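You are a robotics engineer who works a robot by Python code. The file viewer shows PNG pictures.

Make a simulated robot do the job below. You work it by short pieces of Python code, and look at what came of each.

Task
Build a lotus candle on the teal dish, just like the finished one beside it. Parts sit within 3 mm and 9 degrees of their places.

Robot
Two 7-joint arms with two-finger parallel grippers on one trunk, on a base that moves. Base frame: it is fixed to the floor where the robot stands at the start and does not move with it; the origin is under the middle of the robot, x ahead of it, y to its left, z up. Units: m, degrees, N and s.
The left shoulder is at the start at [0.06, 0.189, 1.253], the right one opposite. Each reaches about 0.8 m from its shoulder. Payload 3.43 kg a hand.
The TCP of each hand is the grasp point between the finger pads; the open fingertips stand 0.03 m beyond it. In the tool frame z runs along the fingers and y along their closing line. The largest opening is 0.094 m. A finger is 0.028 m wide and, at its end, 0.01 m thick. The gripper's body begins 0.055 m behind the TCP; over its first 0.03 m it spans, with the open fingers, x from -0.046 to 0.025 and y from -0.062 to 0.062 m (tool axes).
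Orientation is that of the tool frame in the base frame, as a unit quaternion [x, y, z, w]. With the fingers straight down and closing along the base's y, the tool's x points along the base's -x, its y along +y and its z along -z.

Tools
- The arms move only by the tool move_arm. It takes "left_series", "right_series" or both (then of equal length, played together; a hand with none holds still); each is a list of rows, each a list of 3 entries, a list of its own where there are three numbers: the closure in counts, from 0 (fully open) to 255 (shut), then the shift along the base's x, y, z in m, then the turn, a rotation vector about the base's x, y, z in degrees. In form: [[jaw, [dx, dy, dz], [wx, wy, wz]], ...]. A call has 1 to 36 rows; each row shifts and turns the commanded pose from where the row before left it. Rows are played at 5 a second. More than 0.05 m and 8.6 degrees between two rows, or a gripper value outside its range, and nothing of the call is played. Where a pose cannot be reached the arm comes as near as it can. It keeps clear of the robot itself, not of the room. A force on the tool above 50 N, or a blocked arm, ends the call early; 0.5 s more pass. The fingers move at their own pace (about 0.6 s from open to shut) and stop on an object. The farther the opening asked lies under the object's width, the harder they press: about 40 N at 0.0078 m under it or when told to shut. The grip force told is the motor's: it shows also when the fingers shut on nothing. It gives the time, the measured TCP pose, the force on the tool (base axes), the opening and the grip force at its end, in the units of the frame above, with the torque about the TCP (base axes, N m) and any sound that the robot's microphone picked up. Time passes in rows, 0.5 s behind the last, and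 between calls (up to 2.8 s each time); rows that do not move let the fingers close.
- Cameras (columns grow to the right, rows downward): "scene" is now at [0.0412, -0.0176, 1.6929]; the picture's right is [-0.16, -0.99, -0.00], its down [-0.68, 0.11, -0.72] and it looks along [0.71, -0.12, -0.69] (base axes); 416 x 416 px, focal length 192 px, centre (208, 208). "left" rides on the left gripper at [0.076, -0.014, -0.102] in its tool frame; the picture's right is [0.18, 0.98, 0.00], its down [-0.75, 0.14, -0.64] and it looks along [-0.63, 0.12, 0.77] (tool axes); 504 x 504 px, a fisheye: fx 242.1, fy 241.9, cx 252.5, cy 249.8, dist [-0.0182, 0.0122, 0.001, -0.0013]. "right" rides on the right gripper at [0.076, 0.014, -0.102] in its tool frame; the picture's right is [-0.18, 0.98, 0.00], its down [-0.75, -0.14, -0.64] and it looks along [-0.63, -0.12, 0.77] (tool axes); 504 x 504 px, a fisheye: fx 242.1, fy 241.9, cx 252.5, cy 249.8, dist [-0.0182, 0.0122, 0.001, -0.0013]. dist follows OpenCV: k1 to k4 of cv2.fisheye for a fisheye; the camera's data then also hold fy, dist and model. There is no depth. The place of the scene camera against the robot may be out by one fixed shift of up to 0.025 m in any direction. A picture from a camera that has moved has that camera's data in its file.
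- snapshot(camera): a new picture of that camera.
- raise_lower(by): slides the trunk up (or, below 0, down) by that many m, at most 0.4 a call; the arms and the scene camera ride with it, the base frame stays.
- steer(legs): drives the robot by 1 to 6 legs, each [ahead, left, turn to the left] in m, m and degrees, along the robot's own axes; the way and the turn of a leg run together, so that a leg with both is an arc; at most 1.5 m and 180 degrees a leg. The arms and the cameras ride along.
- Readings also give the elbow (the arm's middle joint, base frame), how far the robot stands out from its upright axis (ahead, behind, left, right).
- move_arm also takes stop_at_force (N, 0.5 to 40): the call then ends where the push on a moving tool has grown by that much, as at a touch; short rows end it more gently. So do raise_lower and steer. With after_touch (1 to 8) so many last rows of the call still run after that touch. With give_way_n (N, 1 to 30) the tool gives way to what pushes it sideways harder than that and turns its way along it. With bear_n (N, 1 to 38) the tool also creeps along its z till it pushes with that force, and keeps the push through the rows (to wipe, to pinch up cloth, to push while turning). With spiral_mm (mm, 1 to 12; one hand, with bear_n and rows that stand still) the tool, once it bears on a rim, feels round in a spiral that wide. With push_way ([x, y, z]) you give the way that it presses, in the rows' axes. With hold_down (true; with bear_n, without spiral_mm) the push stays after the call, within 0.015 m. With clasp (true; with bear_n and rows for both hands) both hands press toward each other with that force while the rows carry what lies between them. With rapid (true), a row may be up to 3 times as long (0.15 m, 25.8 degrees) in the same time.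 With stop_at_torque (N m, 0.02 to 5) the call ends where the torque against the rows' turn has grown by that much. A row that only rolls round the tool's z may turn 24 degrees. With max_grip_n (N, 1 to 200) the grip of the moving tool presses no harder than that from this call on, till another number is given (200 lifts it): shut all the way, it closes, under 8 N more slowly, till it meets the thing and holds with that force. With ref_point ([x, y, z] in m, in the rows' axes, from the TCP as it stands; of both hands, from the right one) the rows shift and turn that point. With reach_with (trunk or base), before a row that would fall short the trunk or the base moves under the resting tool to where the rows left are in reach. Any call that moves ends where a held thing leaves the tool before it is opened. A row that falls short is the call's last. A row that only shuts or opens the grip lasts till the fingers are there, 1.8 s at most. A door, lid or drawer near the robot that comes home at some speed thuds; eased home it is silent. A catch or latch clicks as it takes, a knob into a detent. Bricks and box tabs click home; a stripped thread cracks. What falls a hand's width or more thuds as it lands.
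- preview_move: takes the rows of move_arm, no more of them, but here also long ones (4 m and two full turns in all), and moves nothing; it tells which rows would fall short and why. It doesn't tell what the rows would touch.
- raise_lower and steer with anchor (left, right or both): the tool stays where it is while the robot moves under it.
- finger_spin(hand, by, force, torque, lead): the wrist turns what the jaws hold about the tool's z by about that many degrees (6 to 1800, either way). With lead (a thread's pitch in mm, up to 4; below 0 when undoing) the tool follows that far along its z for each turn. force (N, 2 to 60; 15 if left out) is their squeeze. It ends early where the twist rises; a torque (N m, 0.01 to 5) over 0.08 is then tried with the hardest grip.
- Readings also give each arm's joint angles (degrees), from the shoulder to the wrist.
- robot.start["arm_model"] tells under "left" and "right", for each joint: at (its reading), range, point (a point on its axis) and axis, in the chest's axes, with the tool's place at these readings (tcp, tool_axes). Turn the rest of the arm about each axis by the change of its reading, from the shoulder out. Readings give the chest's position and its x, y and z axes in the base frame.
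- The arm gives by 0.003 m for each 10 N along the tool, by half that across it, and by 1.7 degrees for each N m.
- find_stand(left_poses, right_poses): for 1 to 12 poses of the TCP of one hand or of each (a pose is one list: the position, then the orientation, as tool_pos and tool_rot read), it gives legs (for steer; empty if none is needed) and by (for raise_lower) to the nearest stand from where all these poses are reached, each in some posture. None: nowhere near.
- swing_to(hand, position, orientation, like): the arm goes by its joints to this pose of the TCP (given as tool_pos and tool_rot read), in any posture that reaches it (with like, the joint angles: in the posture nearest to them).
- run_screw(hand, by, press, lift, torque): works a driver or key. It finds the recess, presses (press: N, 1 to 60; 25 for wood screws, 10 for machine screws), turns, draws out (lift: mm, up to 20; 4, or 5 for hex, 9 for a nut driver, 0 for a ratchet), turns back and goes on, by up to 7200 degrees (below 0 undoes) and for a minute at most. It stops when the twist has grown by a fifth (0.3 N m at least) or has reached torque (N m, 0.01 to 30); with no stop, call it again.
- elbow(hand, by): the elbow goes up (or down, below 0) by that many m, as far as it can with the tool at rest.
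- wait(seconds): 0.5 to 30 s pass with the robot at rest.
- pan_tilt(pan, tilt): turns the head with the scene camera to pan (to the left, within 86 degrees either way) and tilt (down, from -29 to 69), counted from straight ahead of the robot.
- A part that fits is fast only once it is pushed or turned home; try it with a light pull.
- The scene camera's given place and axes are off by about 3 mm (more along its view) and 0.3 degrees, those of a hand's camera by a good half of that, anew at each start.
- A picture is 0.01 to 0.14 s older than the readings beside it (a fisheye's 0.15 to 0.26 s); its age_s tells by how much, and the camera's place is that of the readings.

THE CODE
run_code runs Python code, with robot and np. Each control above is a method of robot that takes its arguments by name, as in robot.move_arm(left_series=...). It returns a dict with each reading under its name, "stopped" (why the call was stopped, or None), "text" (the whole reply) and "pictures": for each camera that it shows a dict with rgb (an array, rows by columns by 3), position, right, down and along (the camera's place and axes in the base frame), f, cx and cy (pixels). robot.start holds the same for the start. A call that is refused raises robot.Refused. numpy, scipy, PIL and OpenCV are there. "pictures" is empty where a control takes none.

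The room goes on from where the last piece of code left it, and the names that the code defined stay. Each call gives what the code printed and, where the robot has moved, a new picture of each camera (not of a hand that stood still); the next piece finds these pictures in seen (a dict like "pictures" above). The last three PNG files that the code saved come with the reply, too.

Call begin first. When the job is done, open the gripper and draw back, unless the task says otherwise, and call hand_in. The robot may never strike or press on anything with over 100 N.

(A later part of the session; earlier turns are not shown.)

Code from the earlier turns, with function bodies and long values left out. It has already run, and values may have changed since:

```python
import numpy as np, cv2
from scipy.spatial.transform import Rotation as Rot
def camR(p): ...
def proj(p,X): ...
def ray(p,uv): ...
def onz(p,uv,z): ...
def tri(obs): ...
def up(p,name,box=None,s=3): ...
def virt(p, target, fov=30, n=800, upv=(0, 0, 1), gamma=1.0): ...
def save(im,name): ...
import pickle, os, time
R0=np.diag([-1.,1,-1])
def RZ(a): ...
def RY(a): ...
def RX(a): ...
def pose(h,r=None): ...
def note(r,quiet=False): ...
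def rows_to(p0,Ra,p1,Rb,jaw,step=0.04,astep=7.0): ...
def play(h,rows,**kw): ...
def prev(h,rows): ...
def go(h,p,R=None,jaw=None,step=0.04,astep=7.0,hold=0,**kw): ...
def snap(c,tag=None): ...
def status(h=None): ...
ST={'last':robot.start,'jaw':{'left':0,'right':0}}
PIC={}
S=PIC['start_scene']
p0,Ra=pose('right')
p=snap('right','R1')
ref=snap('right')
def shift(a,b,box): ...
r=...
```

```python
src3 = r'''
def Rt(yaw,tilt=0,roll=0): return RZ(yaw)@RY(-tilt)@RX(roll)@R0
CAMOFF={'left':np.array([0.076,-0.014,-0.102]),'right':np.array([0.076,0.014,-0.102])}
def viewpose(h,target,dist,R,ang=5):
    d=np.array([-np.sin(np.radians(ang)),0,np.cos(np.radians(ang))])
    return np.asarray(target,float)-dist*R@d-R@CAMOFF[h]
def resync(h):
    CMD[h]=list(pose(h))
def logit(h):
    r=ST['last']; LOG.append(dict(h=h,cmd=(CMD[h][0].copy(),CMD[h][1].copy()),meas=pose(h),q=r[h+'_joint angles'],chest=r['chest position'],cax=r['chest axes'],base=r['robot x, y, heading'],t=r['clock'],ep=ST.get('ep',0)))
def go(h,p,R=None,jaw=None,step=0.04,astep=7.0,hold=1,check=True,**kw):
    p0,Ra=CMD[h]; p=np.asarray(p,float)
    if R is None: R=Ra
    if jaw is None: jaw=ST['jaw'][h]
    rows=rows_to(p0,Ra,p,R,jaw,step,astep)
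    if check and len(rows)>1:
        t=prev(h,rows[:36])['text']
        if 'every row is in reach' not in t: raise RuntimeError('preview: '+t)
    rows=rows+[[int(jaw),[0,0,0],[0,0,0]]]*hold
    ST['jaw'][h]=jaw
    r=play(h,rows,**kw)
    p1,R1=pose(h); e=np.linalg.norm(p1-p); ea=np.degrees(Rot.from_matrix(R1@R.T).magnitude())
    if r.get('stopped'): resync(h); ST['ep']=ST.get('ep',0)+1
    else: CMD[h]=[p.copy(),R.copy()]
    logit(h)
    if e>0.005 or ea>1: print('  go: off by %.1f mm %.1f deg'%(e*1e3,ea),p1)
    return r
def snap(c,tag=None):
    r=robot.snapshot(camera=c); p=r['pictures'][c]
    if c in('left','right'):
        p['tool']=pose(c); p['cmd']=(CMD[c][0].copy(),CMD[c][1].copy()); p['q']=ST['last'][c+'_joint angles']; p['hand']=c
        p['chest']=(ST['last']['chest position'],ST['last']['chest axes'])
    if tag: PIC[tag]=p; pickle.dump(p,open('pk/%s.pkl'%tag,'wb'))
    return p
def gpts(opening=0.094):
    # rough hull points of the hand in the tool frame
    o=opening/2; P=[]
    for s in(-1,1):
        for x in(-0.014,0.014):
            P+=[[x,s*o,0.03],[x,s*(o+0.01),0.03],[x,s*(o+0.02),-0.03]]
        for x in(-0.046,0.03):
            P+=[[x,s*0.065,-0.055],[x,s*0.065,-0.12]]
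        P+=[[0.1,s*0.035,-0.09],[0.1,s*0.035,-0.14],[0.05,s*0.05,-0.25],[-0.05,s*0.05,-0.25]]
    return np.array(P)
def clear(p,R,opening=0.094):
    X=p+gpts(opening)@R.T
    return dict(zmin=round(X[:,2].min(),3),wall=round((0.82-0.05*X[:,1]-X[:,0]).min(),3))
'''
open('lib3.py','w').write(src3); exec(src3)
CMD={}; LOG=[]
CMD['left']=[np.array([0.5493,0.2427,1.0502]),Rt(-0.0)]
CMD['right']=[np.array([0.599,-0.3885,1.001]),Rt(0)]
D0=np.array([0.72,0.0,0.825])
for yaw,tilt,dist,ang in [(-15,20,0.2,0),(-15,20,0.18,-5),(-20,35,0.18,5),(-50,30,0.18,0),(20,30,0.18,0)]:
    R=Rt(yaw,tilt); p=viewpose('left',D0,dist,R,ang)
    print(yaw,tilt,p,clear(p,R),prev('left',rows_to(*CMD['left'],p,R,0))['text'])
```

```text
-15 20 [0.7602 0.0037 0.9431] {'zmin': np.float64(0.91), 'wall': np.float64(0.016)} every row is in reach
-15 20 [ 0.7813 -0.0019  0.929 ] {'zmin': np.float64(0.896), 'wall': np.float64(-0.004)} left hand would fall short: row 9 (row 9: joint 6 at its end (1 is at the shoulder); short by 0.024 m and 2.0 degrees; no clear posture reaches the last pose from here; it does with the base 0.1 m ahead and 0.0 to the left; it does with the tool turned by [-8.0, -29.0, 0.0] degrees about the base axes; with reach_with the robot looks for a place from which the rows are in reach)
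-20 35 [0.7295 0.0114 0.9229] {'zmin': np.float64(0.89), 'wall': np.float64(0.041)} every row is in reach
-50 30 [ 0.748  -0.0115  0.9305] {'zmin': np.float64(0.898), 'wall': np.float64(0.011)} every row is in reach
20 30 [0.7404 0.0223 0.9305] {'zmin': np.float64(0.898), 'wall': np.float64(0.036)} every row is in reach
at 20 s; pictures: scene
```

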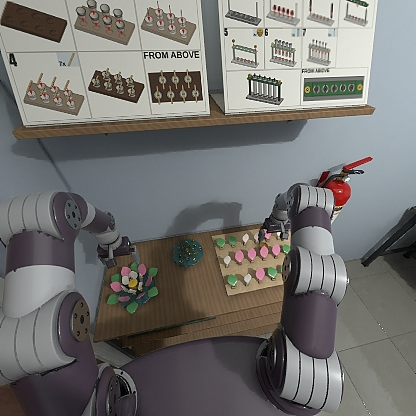

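```python
R=Rt(-20,35); p=viewpose('left',D0,0.18,R,8)
go('left',[0.68,0.03,1.02],R)
r=go('left',p,R,hold=2); print(r['text'])
q=snap('left','D1')
save(virt(q,D0,fov=55,n=1000,upv=(1,0,0)),'a.png')
```

```text
clock: 22.8
left_tool_pos: [0.7235, 0.0144, 0.9145]
left_tool_rot: [0.167, 0.939, -0.052, 0.296]
left_contact_force: [-0.3, 1.1, -0.6]
left_mean force: [1.29, -0.49, -0.55]
left_wrist_torque: [0.0, 0.01, -0.05]
left_grip_width: 0.0941
left_grip_force: 0.0
left_joint angles: [-15.9, 61.9, 34.7, 44.9, 35.5, 4.1, -39.0]
left_elbow: [0.423, 0.1091, 1.2755]
right_tool_pos: [0.5968, -0.3874, 1.0023]
right_tool_rot: [0.0, 1.0, 0.001, -0.001]
right_contact_force: [0.2, 0.6, 0.1]
right_mean force: [0.13, -0.36, 0.03]
right_wrist_torque: [0.01, -0.03, 0.02]
right_grip_width: 0.094
right_grip_force: 0.0
right_joint angles: [23.5, 53.7, 11.1, 72.3, 0.1, 42.8, -23.5]
right_elbow: [0.4026, -0.3027, 1.3832]
left joints allow a turn about the tool's z of: [160.0, -320.0]
trunk travel left (down, up): [-0.825, 0.165]
robot x, y, heading: [0.0776, -0.0015, -0.3]
stands out: [0.689, 0.235, 0.269, 0.449]
chest position: [0.0827, -0.0007, 1.2519]
chest axes: [[1.0, 0.0, -0.0022], [0.0, 1.0, 0.001], [0.0022, -0.001, 1.0]]
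head pan, tilt: [-9.3, 43.8]
at 23 s; pictures: scene, left, a.png
```

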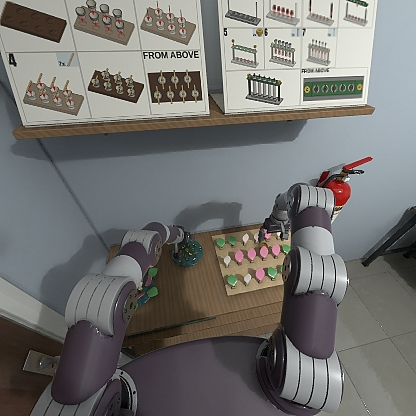

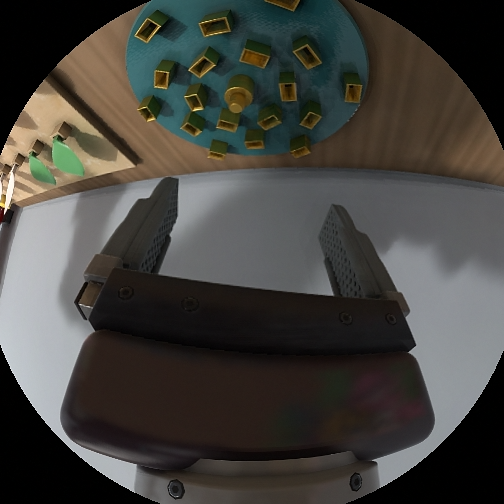

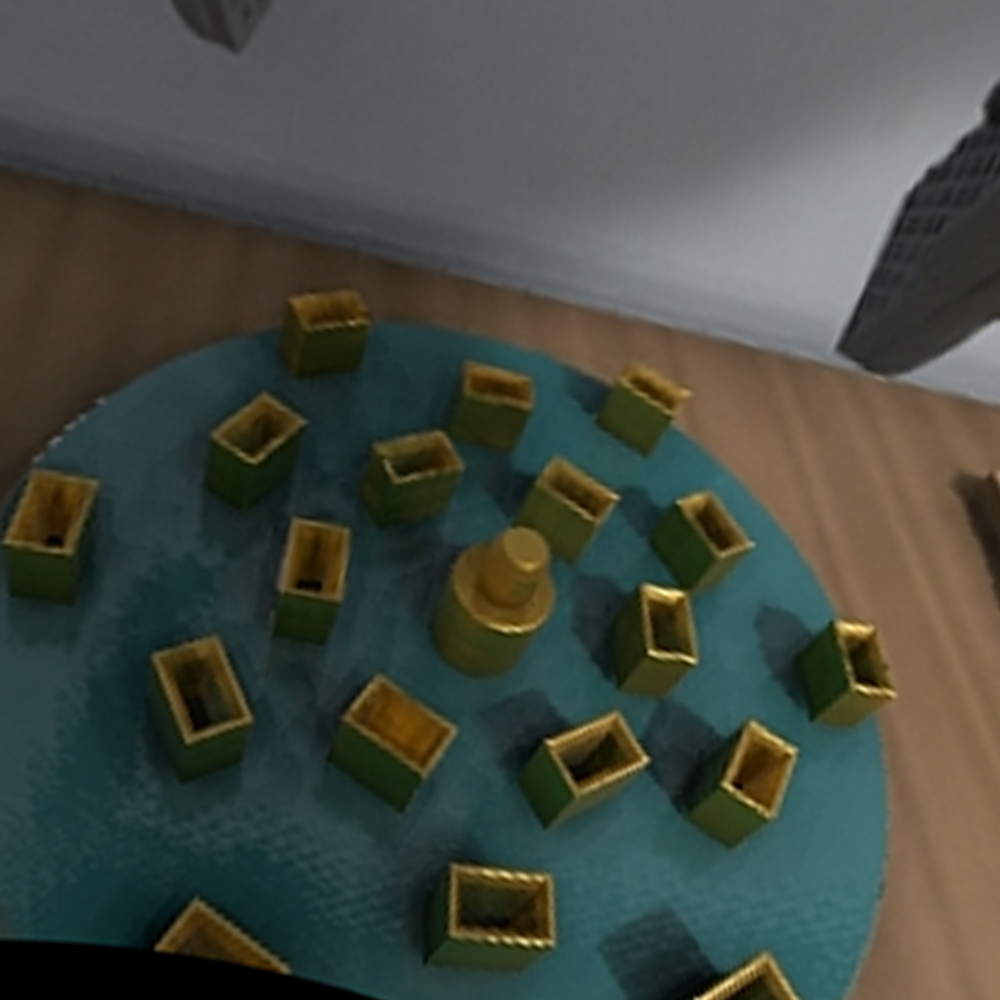

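```python
X,res=tri([(PIC['D1'],(236,105)),(PIC['L2'],(40+358/8,130+605/8))]); print(X,res)
D0=np.array([0.70,-0.005,0.825])
views=[(-15,18,0.19,5),(-55,30,0.18,8),(25,28,0.18,8),(-15,55,0.19,12),(-80,35,0.18,10)]
for i,(yaw,tilt,dist,ang) in enumerate(views):
    R=Rt(yaw,tilt); p=viewpose('left',D0,dist,R,ang)
    print(yaw,tilt,p,clear(p,R), (p+R@CAMOFF['left']), prev('left',rows_to(*CMD['left'],p,R,0))['text'])
```

```text
[0.6997 0.0001 0.8377] [array([-0.3,  2.9]), array([ 0.4, -1.2])]
-15 18 [0.7322 0.0009 0.9264] {'zmin': np.float64(0.894), 'wall': np.float64(0.042)} [0.6283 0.0142 0.9999] every row is in reach
-55 30 [ 0.7149 -0.0019  0.9165] {'zmin': np.float64(0.884), 'wall': np.float64(0.042)} [0.6364 0.0858 0.9668] every row is in reach
25 28 [0.7024 0.0116 0.9162] {'zmin': np.float64(0.883), 'wall': np.float64(0.071)} [ 0.6041 -0.0497  0.9706] every row is in reach
-15 55 [0.6575 0.0209 0.903 ] {'zmin': np.float64(0.873), 'wall': np.float64(0.113)} [0.5311 0.0403 0.8992] every row is in reach
-80 35 [0.7127 0.0039 0.9123] {'zmin': np.float64(0.88), 'wall': np.float64(0.041)} [0.6779 0.1203 0.9523] every row is in reach
at 23 s; pictures: scene
```

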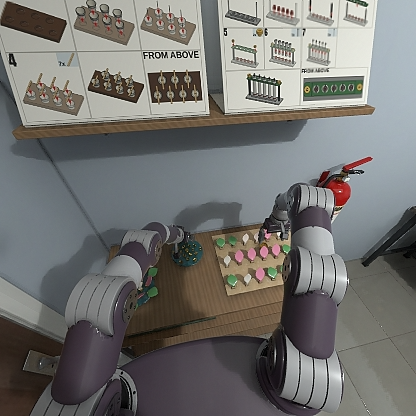

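```python
ims=[]
for i,j in enumerate([0,1,4,2,3]):
    yaw,tilt,dist,ang=views[j]
    R=Rt(yaw,tilt); p=viewpose('left',D0,dist,R,ang)
    r=go('left',p,R,hold=3)
    q=snap('left','D%d'%(i+2)); print(CMD['left'][0],pose('left')[0],r['left_joint angles'])
    ims.append(virt(q,D0,fov=60,n=750,upv=(0,0,1))['rgb'])
save(np.hstack(ims[:2]),'a.png'); save(np.hstack(ims[2:4]),'b.png'); save(virt(q,D0,fov=60,n=1000),'c.png')
```

```text
[0.7322 0.0009 0.9264] [0.7323 0.0002 0.9266] [-18.0, 85.2, -6.2, 49.0, -1.8, 33.7, 4.5]
[ 0.7149 -0.0019  0.9165] [ 0.7137 -0.0008  0.9173] [-11.6, 76.7, 6.6, 54.8, 48.7, 27.3, -84.4]
[0.7127 0.0039 0.9123] [0.7122 0.0043 0.9117] [-7.0, 89.5, 0.5, 37.6, 45.1, 50.8, -102.0]
Traceback (most recent call last):
  File "code11", line 6, in <module>
    r=go('left',p,R,hold=3)
RuntimeError: preview: left hand would fall short: row 11, 12, 13 (row 11: the arm can't take that pose from this posture; short by 0.0 m and 6.0 degrees; another posture of the arm reaches the last pose; with reach_with the robot looks for a place from which the rows are in reach)
at 28 s; pictures: scene, left
```

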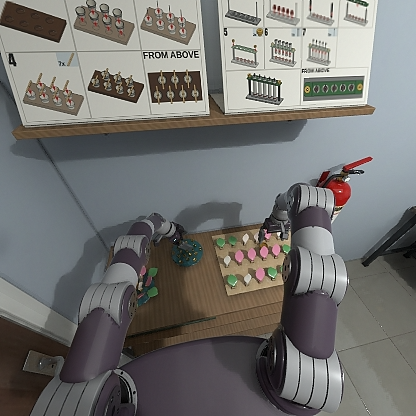

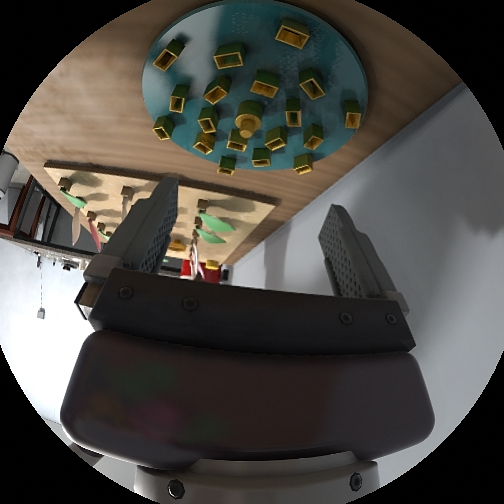

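```python
save(np.hstack(ims[:2]),'a.png')
save(virt(PIC['D4'],[0.70,-0.22,0.85],fov=50,n=1000),'b.png')
save(virt(PIC['D3'],[0.70,-0.22,0.85],fov=50,n=1000),'c.png')
```

```text
at 28 s; pictures: a.png, b.png, c.png
```

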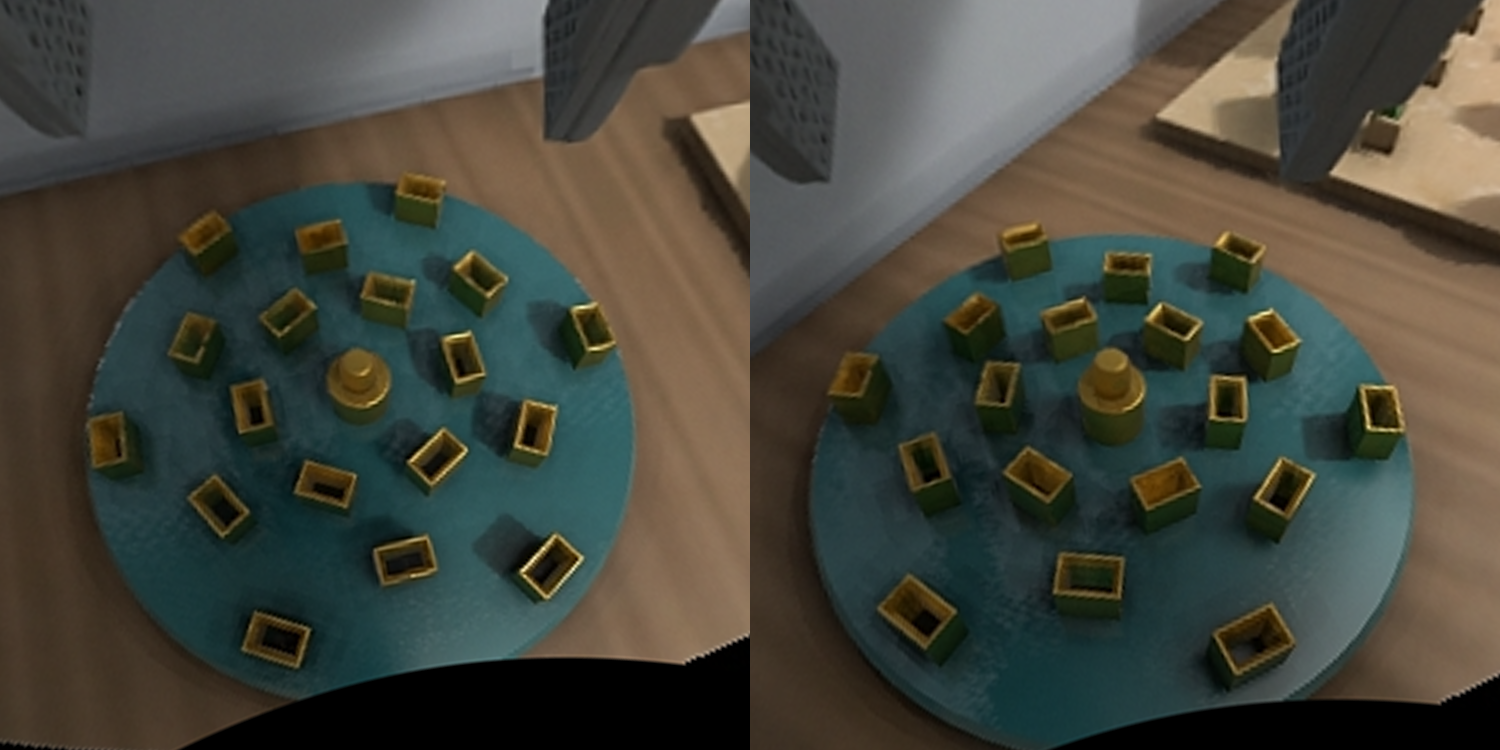

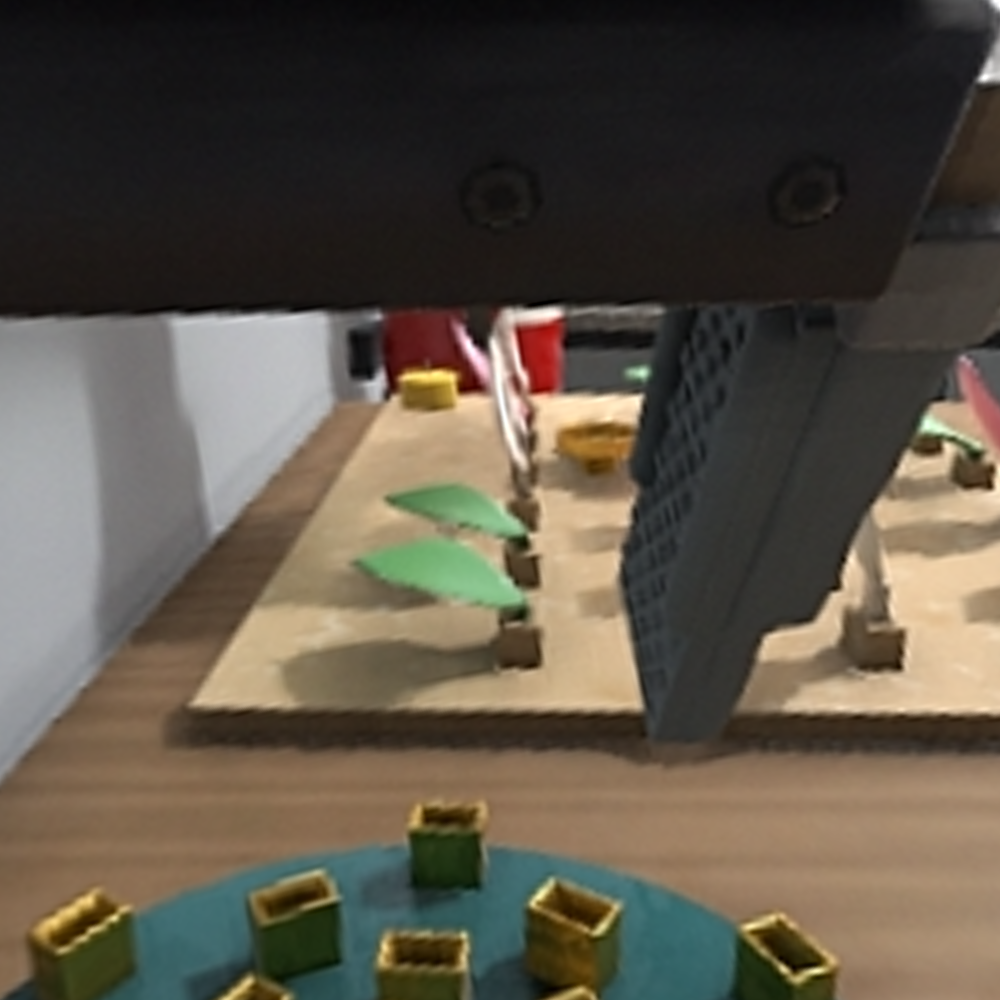

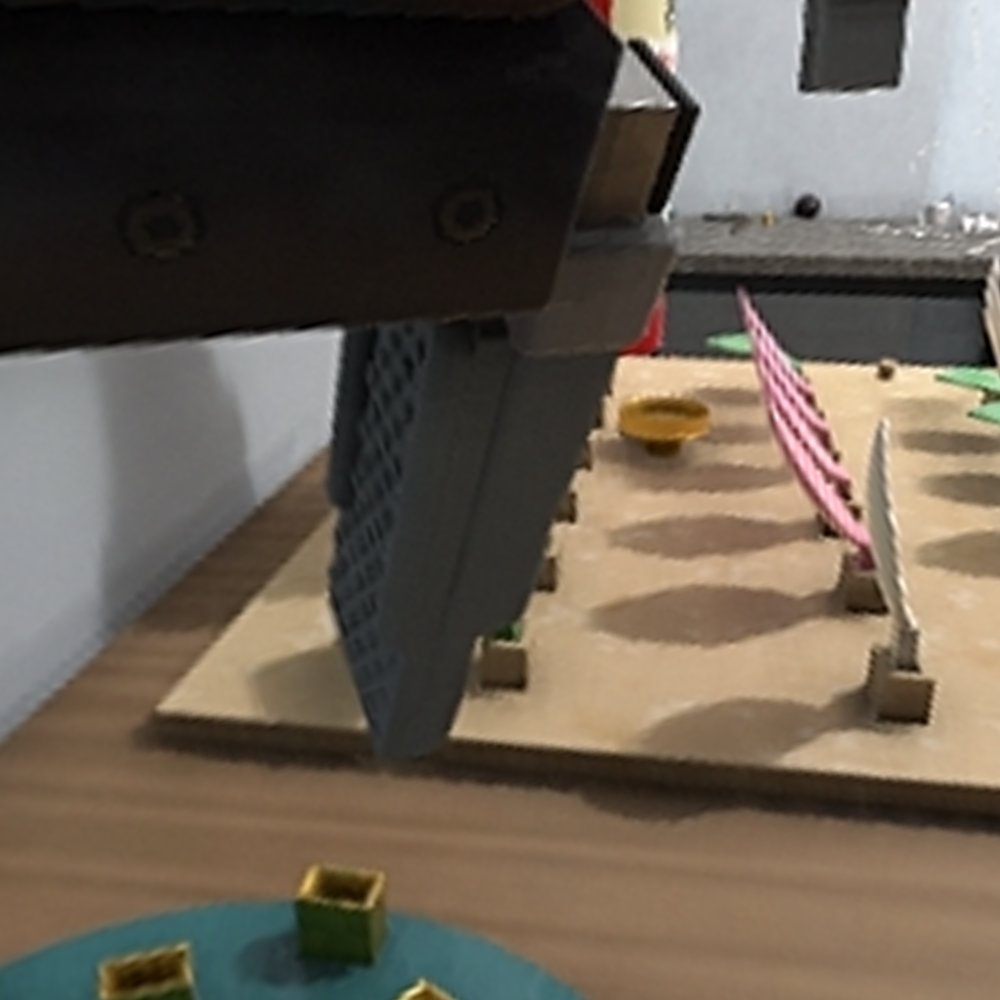

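```python
from scipy.optimize import least_squares
from scipy.ndimage import map_coordinates, gaussian_filter
V2=virt(PIC['D2'],D0,fov=60,n=750); V3=virt(PIC['D3'],D0,fov=60,n=750)
c2=[[(387,287),(463,358),(437,457),(326,480),(251,402),(289,311)],[(480,273),(536,427),(405,557),(218,503),(195,335),(322,235)],[(421,186),(592,326),(551,565),(277,638),(110,438),(205,231)]]
c3=[[(1069,313),(1174,321),(1228,398),(1166,480),(1038,470),(998,382)],[(1128,263),(1272,329),(1284,483),(1089,570),(924,457),(972,312)],[(1023,236),(1239,247),(1381,407),(1254,634),(918,604),(855,374)]]
pin,res=tri([(V2,(359,361)),(V3,(362,360))]); print(pin,res)
for k in range(3):
    XX=[]
    for a,b in zip(c2[k],c3[k]):
        X,res=tri([(V2,a),(V3,(b[0]-750,b[1]))]); XX.append(X)
    XX=np.array(XX); c=XX.mean(0)
    print(k,c,np.linalg.norm((XX-c)[:,:2],axis=1),np.degrees(np.arctan2(*(XX-c)[:,1::-1].T)),XX[:,2])
```

```text
[ 0.701  -0.0008  0.8347] [array([-0.1, -0.2]), array([0.2, 0.1])]
0 [ 0.7009 -0.0004  0.8225] [0.0318 0.0318 0.0322 0.0317 0.0319 0.0323] [ -29.5732  -90.8563 -150.5894  150.3196   89.7136   28.9413] [0.8232 0.8223 0.8224 0.8231 0.8231 0.8211]
1 [ 0.7012 -0.0006  0.8223] [0.0527 0.0526 0.0527 0.0528 0.0526 0.053 ] [ -60.088  -120.4176  179.795   120.3619   59.3664   -0.0133] [0.8215 0.8226 0.8237 0.8235 0.8212 0.8211]
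2 [ 0.7012 -0.0006  0.8219] [0.074  0.073  0.0734 0.0735 0.073  0.0738] [ -29.873   -90.1559 -150.297   150.3615   90.1844   30.0267] [0.8209 0.8222 0.823  0.8227 0.8219 0.8207]
at 28 s; pictures: none, as the robot has not moved
```

```python
src4 = r'''
AM=robot.start['arm_model']
def fk(h,q,full=False):
    m=AM[h]; R=np.eye(3); t=np.zeros(3); pts=[]; axs=[]
    for i in range(7):
        a=np.array(m['axis'][i]); a=a/np.linalg.norm(a); c=np.array(m['point'][i])
        pts.append(R@c+t); axs.append(R@a)
        Ri=Rot.from_rotvec(a*np.radians(q[i]-m['at'][i])).as_matrix()
        t=R@(c-Ri@c)+t; R=R@Ri
    p=R@np.array(m['tcp'])+t; Rt_=R@Rot.from_matrix(np.array(m['tool_axes']).T).as_matrix()
    return (p,Rt_,np.array(pts),np.array(axs)) if full else (p,Rt_)
def chestT(r=None):
    r=r or ST['last']; return np.array(r['chest position']),Rot.from_matrix(np.array(r['chest axes']).T).as_matrix()
def ik(h,p,R,q0,ch=None,iters=80):
    c,C=ch or chestT(); pt=C.T@(np.asarray(p)-c); Rg=C.T@R
    lo,hi=np.array(AM[h]['range']).T; q=np.array(q0,float)
    for it in range(iters):
        pp,RR,pts,axs=fk(h,q,True)
        e=np.r_[pt-pp,0.2*Rot.from_matrix(Rg@RR.T).as_rotvec()]
        if np.linalg.norm(e)<1e-5: break
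        J=np.vstack([np.cross(axs,pp-pts).T,0.2*axs.T]); free=np.ones(7,bool)
        for k in range(3):
            Jf=J*free; dq=np.degrees(Jf.T@np.linalg.solve(Jf@Jf.T+1e-5*np.eye(6),e))
            bad=((q<=lo+1.01)&(dq<0))|((q>=hi-1.01)&(dq>0))
            if not bad.any(): break
            free&=~bad
        dq*=min(1,10/max(np.abs(dq).max(),1e-9)); q=np.clip(q+dq,lo+1,hi-1)
    return q,np.linalg.norm(e)
'''
open('lib4.py','w').write(src4); exec(src4)
for l in LOG:
    p,R=fk(l['h'],l['q']); C=np.array(l['cax']).T
    p=C@p+l['chest']; R=C@R
    print(((p-l['cmd'][0])*1e3).round(1),((l['meas'][0]-l['cmd'][0])*1e3).round(1),Rot.from_matrix(R@l['cmd'][1].T).as_rotvec(degrees=True).round(2),Rot.from_matrix(l['meas'][1]@l['cmd'][1].T).as_rotvec(degrees=True).round(2),l['chest'])
print(ST['last']['text'])
```

```text
[-0.9  1.6 -1.9] [ 1.3 -0.1 -3.3] [ 0.04 -0.01 -0.14] [ 0.12  0.1  -0.26] [0.0829, -0.0018, 1.2523]
[-0.4  0.9 -0.4] [ 0.6  0.6 -2.2] [ 0.03 -0.2  -0.19] [ 0.07 -0.01 -0.15] [0.0827, -0.0007, 1.2519]
[-0.6  0.2  0.9] [ 0.1 -0.7  0.2] [-0.07 -0.25  0.16] [-0.1  -0.09  0.09] [0.0832, -0.0008, 1.2519]
[-1.5  1.  -0.1] [-1.2  1.1  0.8] [-0.19 -0.13  0.18] [-0.05 -0.15  0.14] [0.0837, -0.0014, 1.2514]
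[-1.9  1.6 -0.1] [-0.5  0.4 -0.6] [-0.01  0.08 -0.08] [ 0.04  0.17 -0.02] [0.0837, -0.0013, 1.2514]
clock: 28.4
left_tool_pos: [0.7122, 0.0043, 0.9117]
left_tool_rot: [0.613, 0.731, -0.194, 0.229]
left_contact_force: [-1.5, 0.3, 0.7]
left_mean force: [-0.15, -0.31, 0.35]
left_wrist_torque: [-0.01, 0.03, -0.02]
left_grip_width: 0.0941
left_grip_force: 0.1
left_joint angles: [-7.0, 89.5, 0.5, 37.6, 45.1, 50.8, -102.0]
left_elbow: [0.453, 0.1484, 1.2183]
right_tool_pos: [0.597, -0.3873, 1.0005]
right_tool_rot: [0.0, 1.0, 0.001, -0.001]
right_contact_force: [-0.3, 0.4, -0.7]
right_mean force: [0.09, 0.15, 0.39]
right_wrist_torque: [0.01, -0.01, -0.02]
right_grip_width: 0.094
right_grip_force: 0.0
right_joint angles: [23.5, 53.7, 11.1, 72.3, 0.1, 42.8, -23.6]
right_elbow: [0.4026, -0.3027, 1.3832]
left joints allow a turn about the tool's z of: [70.0, -270.0]
trunk travel left (down, up): [-0.825, 0.165]
robot x, y, heading: [0.0776, -0.0015, -0.3]
stands out: [0.695, 0.235, 0.261, 0.449]
chest position: [0.0837, -0.0013, 1.2514]
chest axes: [[1.0, 0.0, -0.0027], [0.0, 1.0, 0.001], [0.0027, -0.001, 1.0]]
head pan, tilt: [-9.3, 43.8]
at 28 s; pictures: none, as the robot has not moved
```

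```python
go('right',[0.52,-0.50,1.05],Rt(0))
views=[((0.72,-0.21,0.84),-62,42,0.2,10),((0.61,-0.22,0.85),-75,42,0.2,10),((0.49,-0.22,0.85),-88,42,0.2,10)]
for tg,yaw,tilt,dist,ang in views:
    R=Rt(yaw,tilt); p=viewpose('left',tg,dist,R,ang)
    print(yaw,tilt,p,clear(p,R), (p+R@CAMOFF['left']), prev('left',rows_to(*CMD['left'],p,R,0))['text'], ik('left',p,R,ST['last']['left_joint angles']))
```

```text
go: off by 5.4 mm 0.2 deg [ 0.5152 -0.5025  1.0501]
-62 42 [ 0.7169 -0.1744  0.9382] {'zmin': np.float64(0.907), 'wall': np.float64(0.047)} [ 0.646  -0.0708  0.9631] every row is in reach (array([-25.297 ,  95.012 ,  -5.5405,  32.4489,  49.1132,  31.92  , -73.4107]), np.float64(8.049669618319786e-06))
-75 42 [ 0.615  -0.1846  0.9482] {'zmin': np.float64(0.917), 'wall': np.float64(0.151)} [ 0.5692 -0.0678  0.9731] every row is in reach (array([ -28.7587,   66.7669,   18.0393,   57.6132,   79.9669,   29.3777, -116.3345]), np.float64(1.220951963905462e-07))
-88 42 [ 0.5028 -0.1867  0.9482] {'zmin': np.float64(0.917), 'wall': np.float64(0.259)} [ 0.4845 -0.0625  0.9731] every row is in reach (array([ -33.7063,   51.0323,   33.3354,   71.1309,   95.0613,   33.038 , -141.9883]), np.float64(2.738925872580414e-08))
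at 30 s; pictures: scene, right
```

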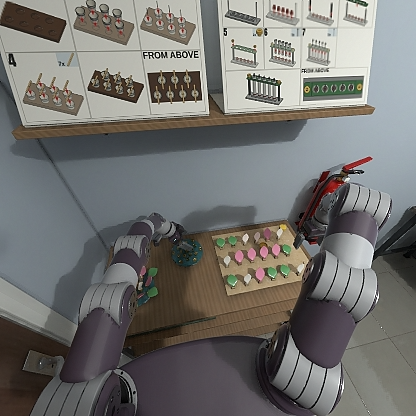

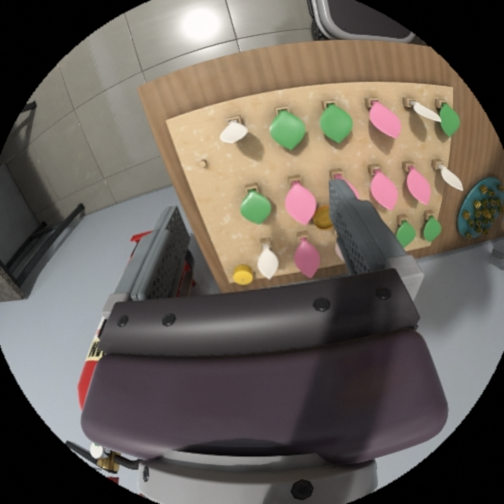

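```python
snap('right','R2')
go('left',CMD['left'][0]+[0,0,0.03])
for i,(tg,yaw,tilt,dist,ang) in enumerate(views):
    R=Rt(yaw,tilt); p=viewpose('left',tg,dist,R,ang)
    r=go('left',p,R,hold=3)
    q=snap('left','B%d'%(i+1)); print(CMD['left'][0],pose('left')[0],r['left_joint angles'])
    save(virt(q,tg,fov=55,n=1000),'abc'[i]+'.png')
```

```text
[ 0.7169 -0.1744  0.9382] [ 0.7166 -0.1744  0.94  ] [-25.2, 92.7, -2.8, 32.7, 50.5, 31.4, -75.0]
  go: off by 5.4 mm 0.2 deg [ 0.612  -0.1814  0.945 ]
[ 0.615  -0.1846  0.9482] [ 0.612  -0.1814  0.945 ] [-28.5, 65.0, 22.0, 56.2, 81.5, 29.3, -118.1]
[ 0.5028 -0.1867  0.9482] [ 0.5014 -0.187   0.9497] [-33.8, 47.7, 41.1, 65.3, 93.5, 32.8, -139.9]
at 36 s; pictures: scene, left, a.png, b.png, c.png
```

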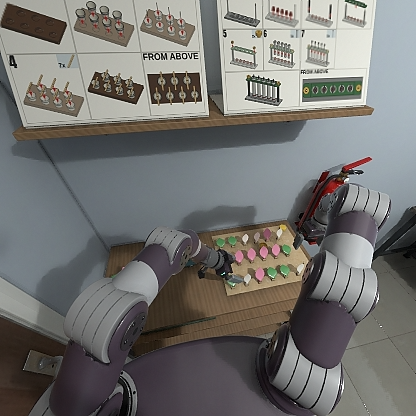

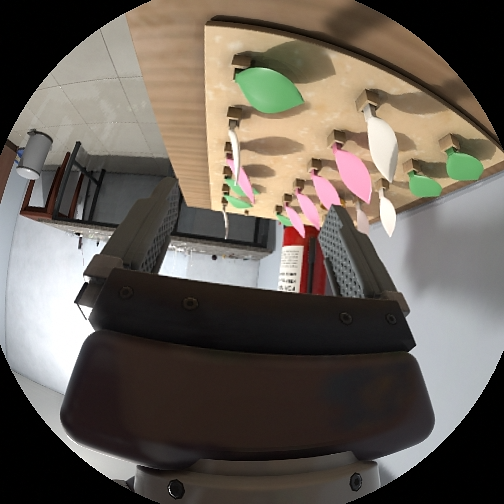

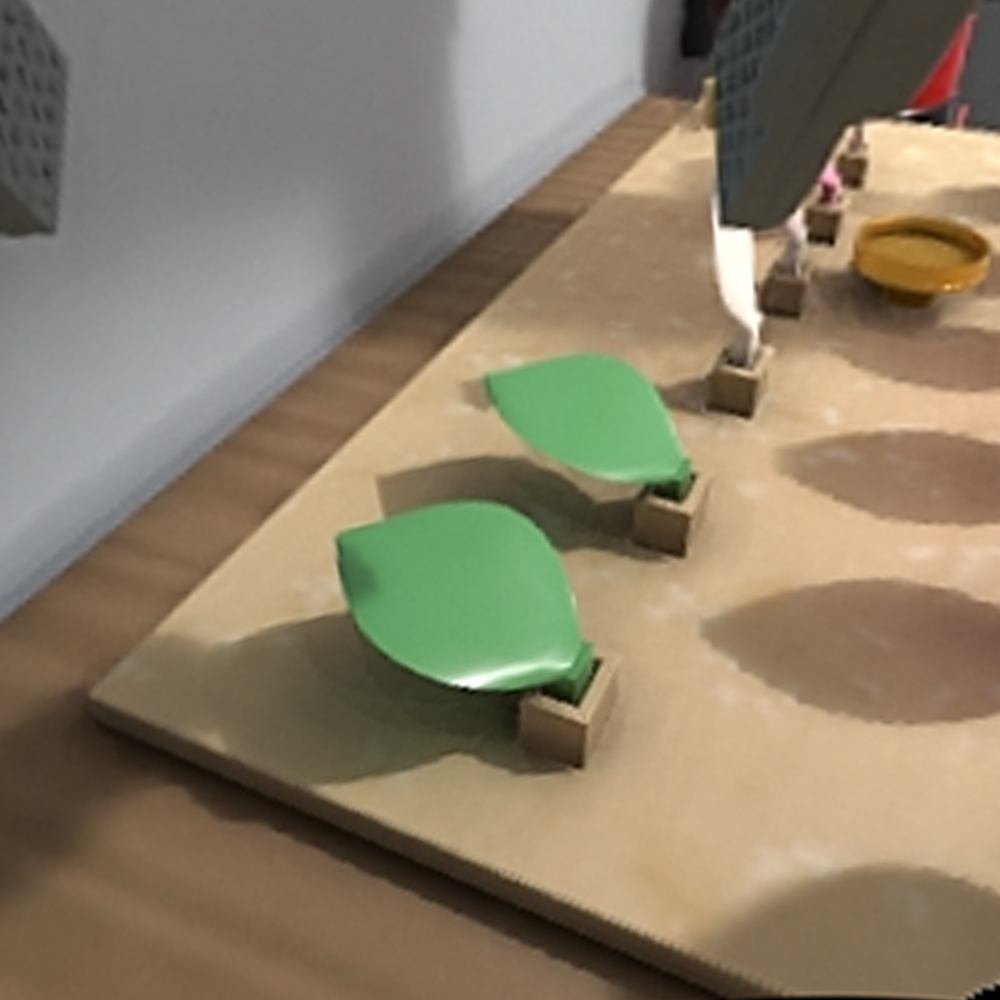

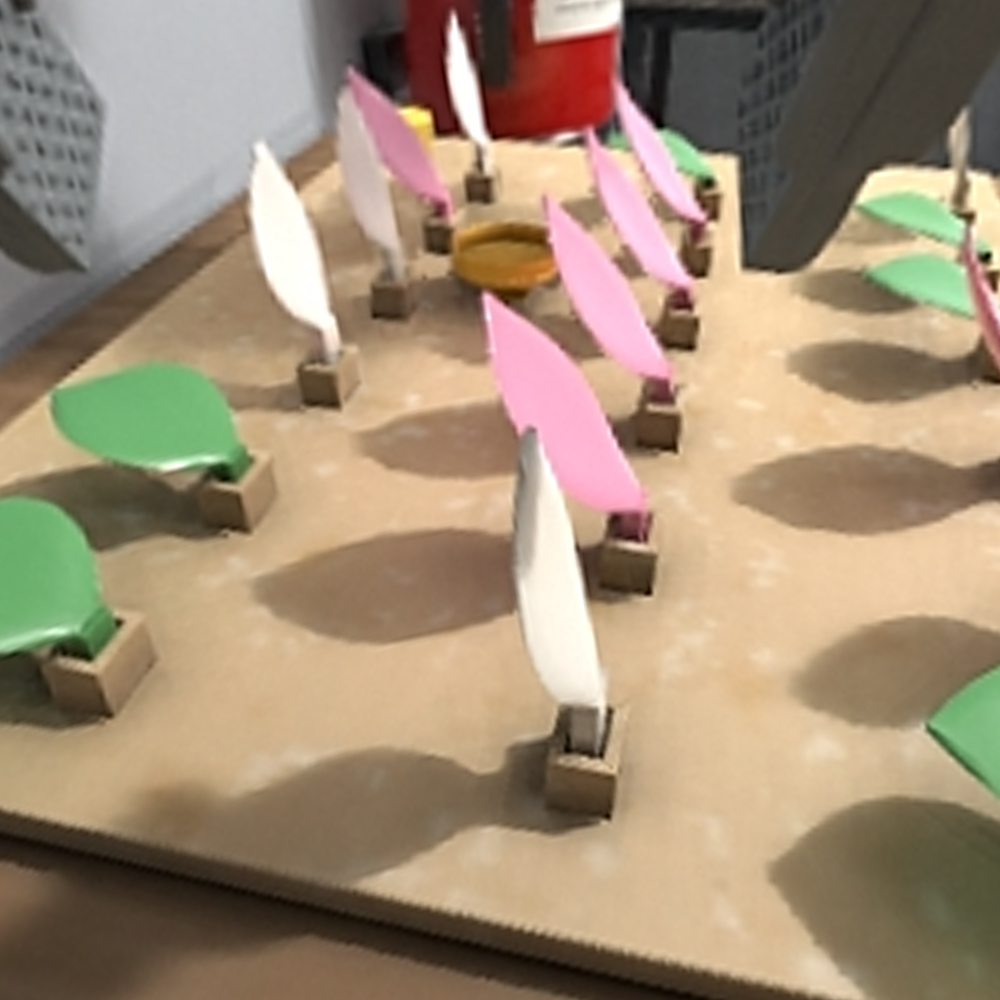

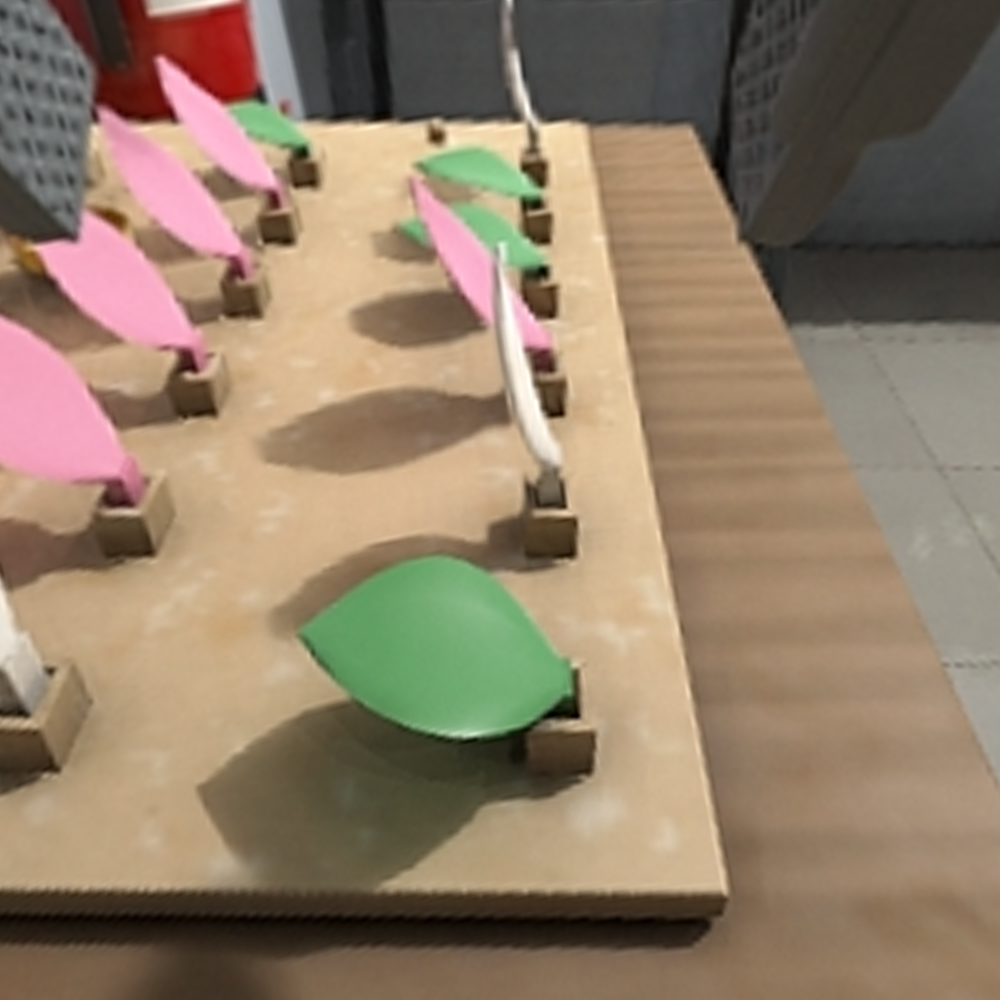

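```python
VB=[virt(PIC['B%d'%(i+1)],views[i][0],fov=55,n=1000) for i in range(3)]
def T(name,*obs):
    X,res=tri([(VB[i-1],uv) for i,uv in obs]); print(name,X,[r.tolist() for r in res]); return X
T('r2c0 top near front',(1,(585,724)),(2,(98,676)))
T('r2c0 top near back',(1,(519,712)),(2,(38,665)))
T('r2c0 top far front',(1,(619,660)),(2,(140,617)))
T('r2c0 bot near front',(1,(583,766)),(2,(108,715)))
T('r2c1 top near front',(1,(691,517)),(2,(244,497)))
T('r2c1 top near back',(1,(636,510)),(2,(196,492)))
T('r2c1 top far front',(1,(711,477)),(2,(270,455)))
T('r2c1 bot near front',(1,(686,555)),(2,(250,531)))
T('r2c1 green tip',(1,(488,377)),(2,(53,397)))
T('r1c1 top near front',(2,(657,562)),(3,(148,517)))
T('r1c1 top near back',(2,(598,558)),(3,(92,515)))
T('r1c1 bot near front',(2,(653,594)),(3,(155,556)))
T('r1c0 top near front',(2,(616,773)),(3,(42,732)))
T('r1c0 bot near front',(2,(611,815)),(3,(57,768)))
T('r1c3 pink tip',(2,(588,128)),(3,(100,108)))
T('r1c4 pink tip',(2,(617,80)),(3,(158,55)))
T('r0c0 green tip',(2,(929,727)),(3,(301,634)))
for uv in [(527,727),(595,729),(580,670),(526,515),(578,516)]: print(uv,onz(VB[2],uv,0.817))
print('board corners',onz(VB[2],[(726,893),(586,125)],0.807),onz(VB[0],[(90,693)],0.807))
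```

```text
r2c0 top near front [ 0.6862 -0.1781  0.8197] [[-2.7, 7.6], [2.2, -6.9]]
r2c0 top near back [ 0.6978 -0.1744  0.8221] [[-1.1, 2.6], [0.9, -2.4]]
r2c0 top far front [ 0.6859 -0.1941  0.8219] [[-2.0, 6.0], [1.5, -5.4]]
r2c0 bot near front [ 0.6853 -0.1762  0.8097] [[-2.7, 7.4], [2.3, -6.8]]
r2c1 top near front [ 0.688  -0.2457  0.8189] [[-1.9, 7.2], [0.9, -6.5]]
r2c1 top near back [ 0.7005 -0.2425  0.8195] [[-1.3, 4.4], [0.7, -4.1]]
r2c1 top far front [ 0.6882 -0.2617  0.8209] [[-0.9, 3.4], [0.4, -3.1]]
r2c1 bot near front [ 0.6875 -0.2446  0.8081] [[-1.8, 6.5], [1.0, -6.0]]
r2c1 green tip [ 0.7443 -0.25    0.8388] [[-1.7, 8.6], [0.5, -7.9]]
r1c1 top near front [ 0.5774 -0.242   0.8234] [[0.5, -3.1], [-0.1, 3.0]]
r1c1 top near back [ 0.5912 -0.2413  0.823 ] [[1.2, -6.3], [-0.4, 6.3]]
r1c1 bot near front [ 0.5773 -0.2403  0.8134] [[-0.1, 1.0], [0.0, -0.9]]
r1c0 top near front [ 0.5758 -0.1772  0.8245] [[-0.4, 2.4], [0.3, -2.3]]
r1c0 bot near front [ 0.5757 -0.1764  0.8136] [[0.0, -0.0], [-0.0, 0.0]]
r1c3 pink tip [ 0.625  -0.3768  0.8822] [[-0.1, 1.3], [-0.2, -1.3]]
r1c4 pink tip [ 0.6271 -0.4409  0.8826] [[-0.0, 0.1], [-0.0, -0.1]]
r0c0 green tip [ 0.5255 -0.187   0.8428] [[-0.0, 0.2], [0.0, -0.2]]
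(527, 727) [[ 0.483 -0.188  0.817]]
(595, 729) [[ 0.4693 -0.1881  0.817 ]]
(580, 670) [[ 0.472  -0.2037  0.817 ]]
(526, 515) [[ 0.4848 -0.256   0.817 ]]
(578, 516) [[ 0.4714 -0.2561  0.817 ]]
board corners [[ 0.4457 -0.1596  0.807 ]
 [ 0.4594 -0.6155  0.807 ]] [[ 0.7857 -0.1492  0.807 ]]
at 36 s; pictures: none, as the robot has not moved
```

```python
for k,p in PIC.items():
    if 'tool' in p:
        for nm in ('tool','cmd'):
            if nm in p:
                t,R=p[nm]
                print(k,nm,(R.T@(p['position']-t)*1e3).round(1),Rot.from_matrix(R.T@camR(p).T).as_rotvec(degrees=True).round(2),end='   |  ')
        print()
print(os.listdir('pics')[:10])
```

```text
L1 tool [  75.4  -14.1 -100.9] [-33.4  -27.7   76.01]   |  
L2 tool [  75.2  -14.6 -100.5] [-33.27 -27.45  75.93]   |  
R1 tool [  77.1   14.5 -102.8] [-29.02 -34.99  95.96]   |  
D1 tool [  76.3  -14.9 -101. ] [-33.3  -27.5   75.83]   |  D1 cmd [ 77.2 -14.  -99. ] [-33.24 -27.56  75.98]   |  
D2 tool [  76.4  -14.7 -100.6] [-33.31 -27.54  75.93]   |  D2 cmd [  76.3  -15.4 -100.6] [-33.38 -27.62  75.79]   |  
D3 tool [  76.2  -13.3 -100.9] [-33.24 -27.55  75.94]   |  D3 cmd [  77.4  -14.  -102.2] [-33.46 -27.52  75.88]   |  
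D4 tool [  76.6  -13.4 -103.6] [-33.23 -27.65  76.01]   |  D4 cmd [  77.3  -13.7 -103.5] [-33.07 -27.65  75.91]   |  
R2 tool [  76.    14.1 -104.6] [-29.02 -34.83  96.07]   |  R2 cmd [  80.6   11.4 -104.9] [-29.   -34.65  96.13]   |  
B1 tool [  74.9  -11.7 -101.4] [-33.26 -27.58  75.89]   |  B1 cmd [  74.   -12.  -102.7] [-33.32 -27.68  75.9 ]   |  
B2 tool [  76.2  -13.7 -102.3] [-33.09 -27.59  75.98]   |  B2 cmd [  81.1  -16.2 -102.5] [-33.15 -27.43  75.82]   |  
B3 tool [  77.   -13.6 -100. ] [-33.19 -27.7   75.93]   |  B3 cmd [  75.6  -15.5 -101. ] [-33.38 -27.49  76.04]   |  
['001_scene.png', '021_right.json', '083_left.json', '001_right.png', '015_right.json', '016_right.json', '046_scene.json', '058_right.png', '087_scene.json', '069_left.png']
at 36 s; pictures: none, as the robot has not moved
```

```python
def tryview(h,tg,yaw,tilt,dist,ang,tag=None,do=True,via=None):
    R=Rt(yaw,tilt); p=viewpose(h,tg,dist,R,ang)
    c=clear(p,R); t=prev(h,rows_to(*CMD[h],p,R,0))['text']
    print(tag,p,c,'cam',p+R@CAMOFF[h],t[:150])
    if do and 'every row' in t and c['wall']>0.025:
        go(h,p,R,hold=3); return snap(h,tag)
q=tryview('left',(0.55,-0.24,0.84),-40,15,0.22,8,'B4')
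if q: save(virt(q,(0.55,-0.25,0.84),fov=80,n=1000),'a.png')
q=tryview('left',(0.64,-0.27,0.84),-35,28,0.24,10,'B5')
if q: save(virt(q,(0.64,-0.30,0.84),fov=80,n=1000),'b.png')
```

```text
B4 [ 0.5696 -0.2382  0.9637] {'zmin': np.float64(0.931), 'wall': np.float64(0.196)} cam [ 0.4842 -0.1847  1.0425] every row is in reach
B5 [ 0.6212 -0.2397  0.9747] {'zmin': np.float64(0.942), 'wall': np.float64(0.155)} cam [ 0.519  -0.1852  1.0291] every row is in reach
at 40 s; pictures: scene, left, a.png, b.png
```

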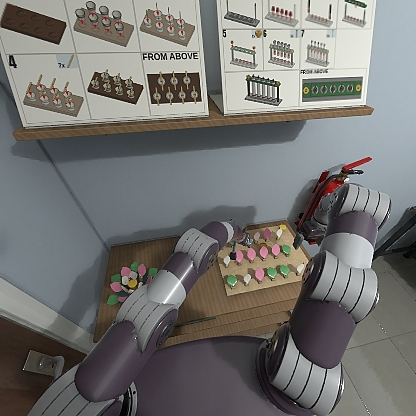

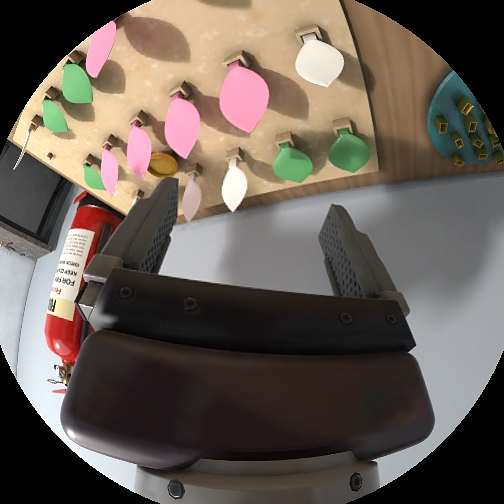

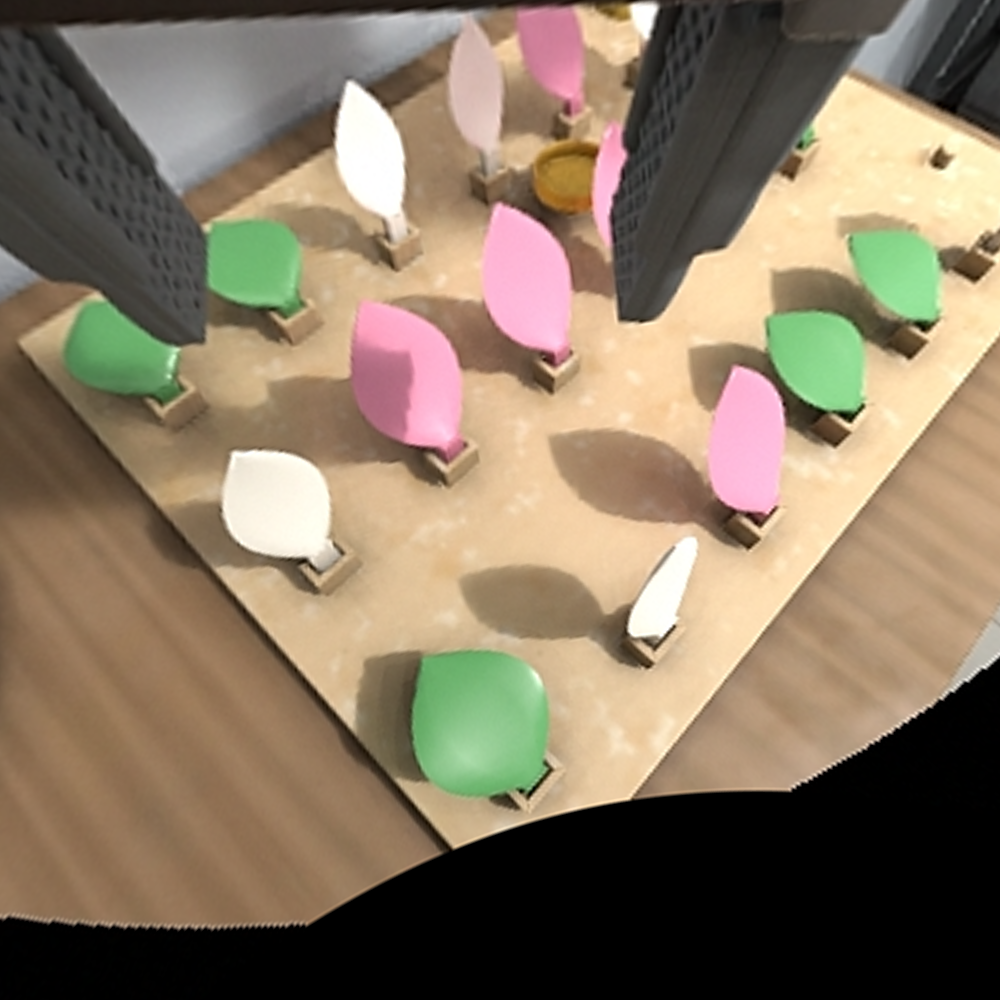

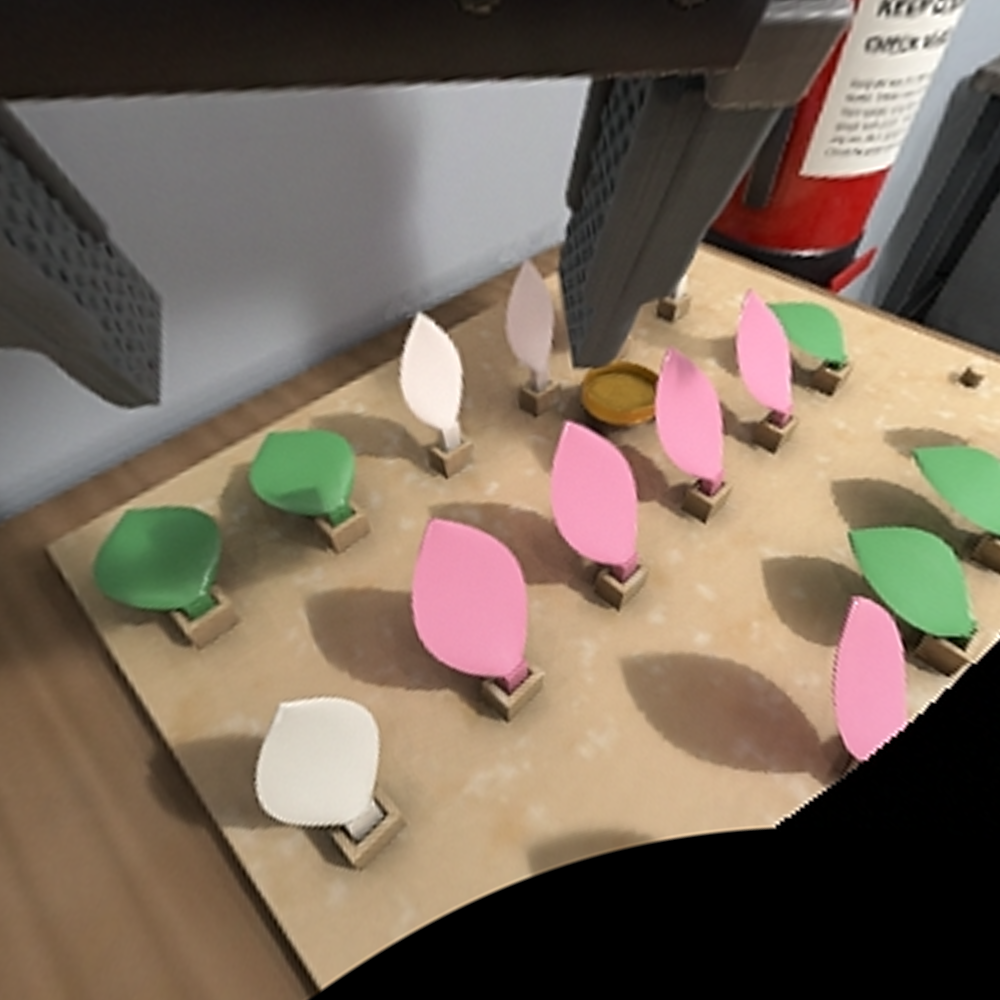

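```python
M0=np.array([0.536,0.2465,0.845])
go('left',[0.55,0.15,1.02],Rt(0,10))
q=tryview('left',M0,0,12,0.22,3,'M1')
if q: save(virt(q,M0,fov=65,n=1000),'a.png')
q=tryview('left',M0,35,25,0.22,12,'M2')
q=tryview('left',M0,60,45,0.22,12,'M3')
if q: save(virt(q,M0,fov=65,n=1000),'b.png')
print(ST['last']['left_joint angles'])
```

```text
M1 [0.5746 0.2605 0.9735] {'zmin': np.float64(0.941), 'wall': np.float64(0.196)} cam [0.4791 0.2465 1.0575] every row is in reach
M2 [0.5112 0.2463 0.9604] {'zmin': np.float64(0.927), 'wall': np.float64(0.245)} cam [0.4275 0.1706 1.0207] every row is in reach
M3 [0.4946 0.2027 0.9464] {'zmin': np.float64(0.915), 'wall': np.float64(0.25)} cam [0.4437 0.0867 0.9648] every row is in reach
[-21.7, 57.1, 12.5, 116.3, 76.0, -46.1, 8.2]
at 48 s; pictures: scene, left, a.png, b.png
```

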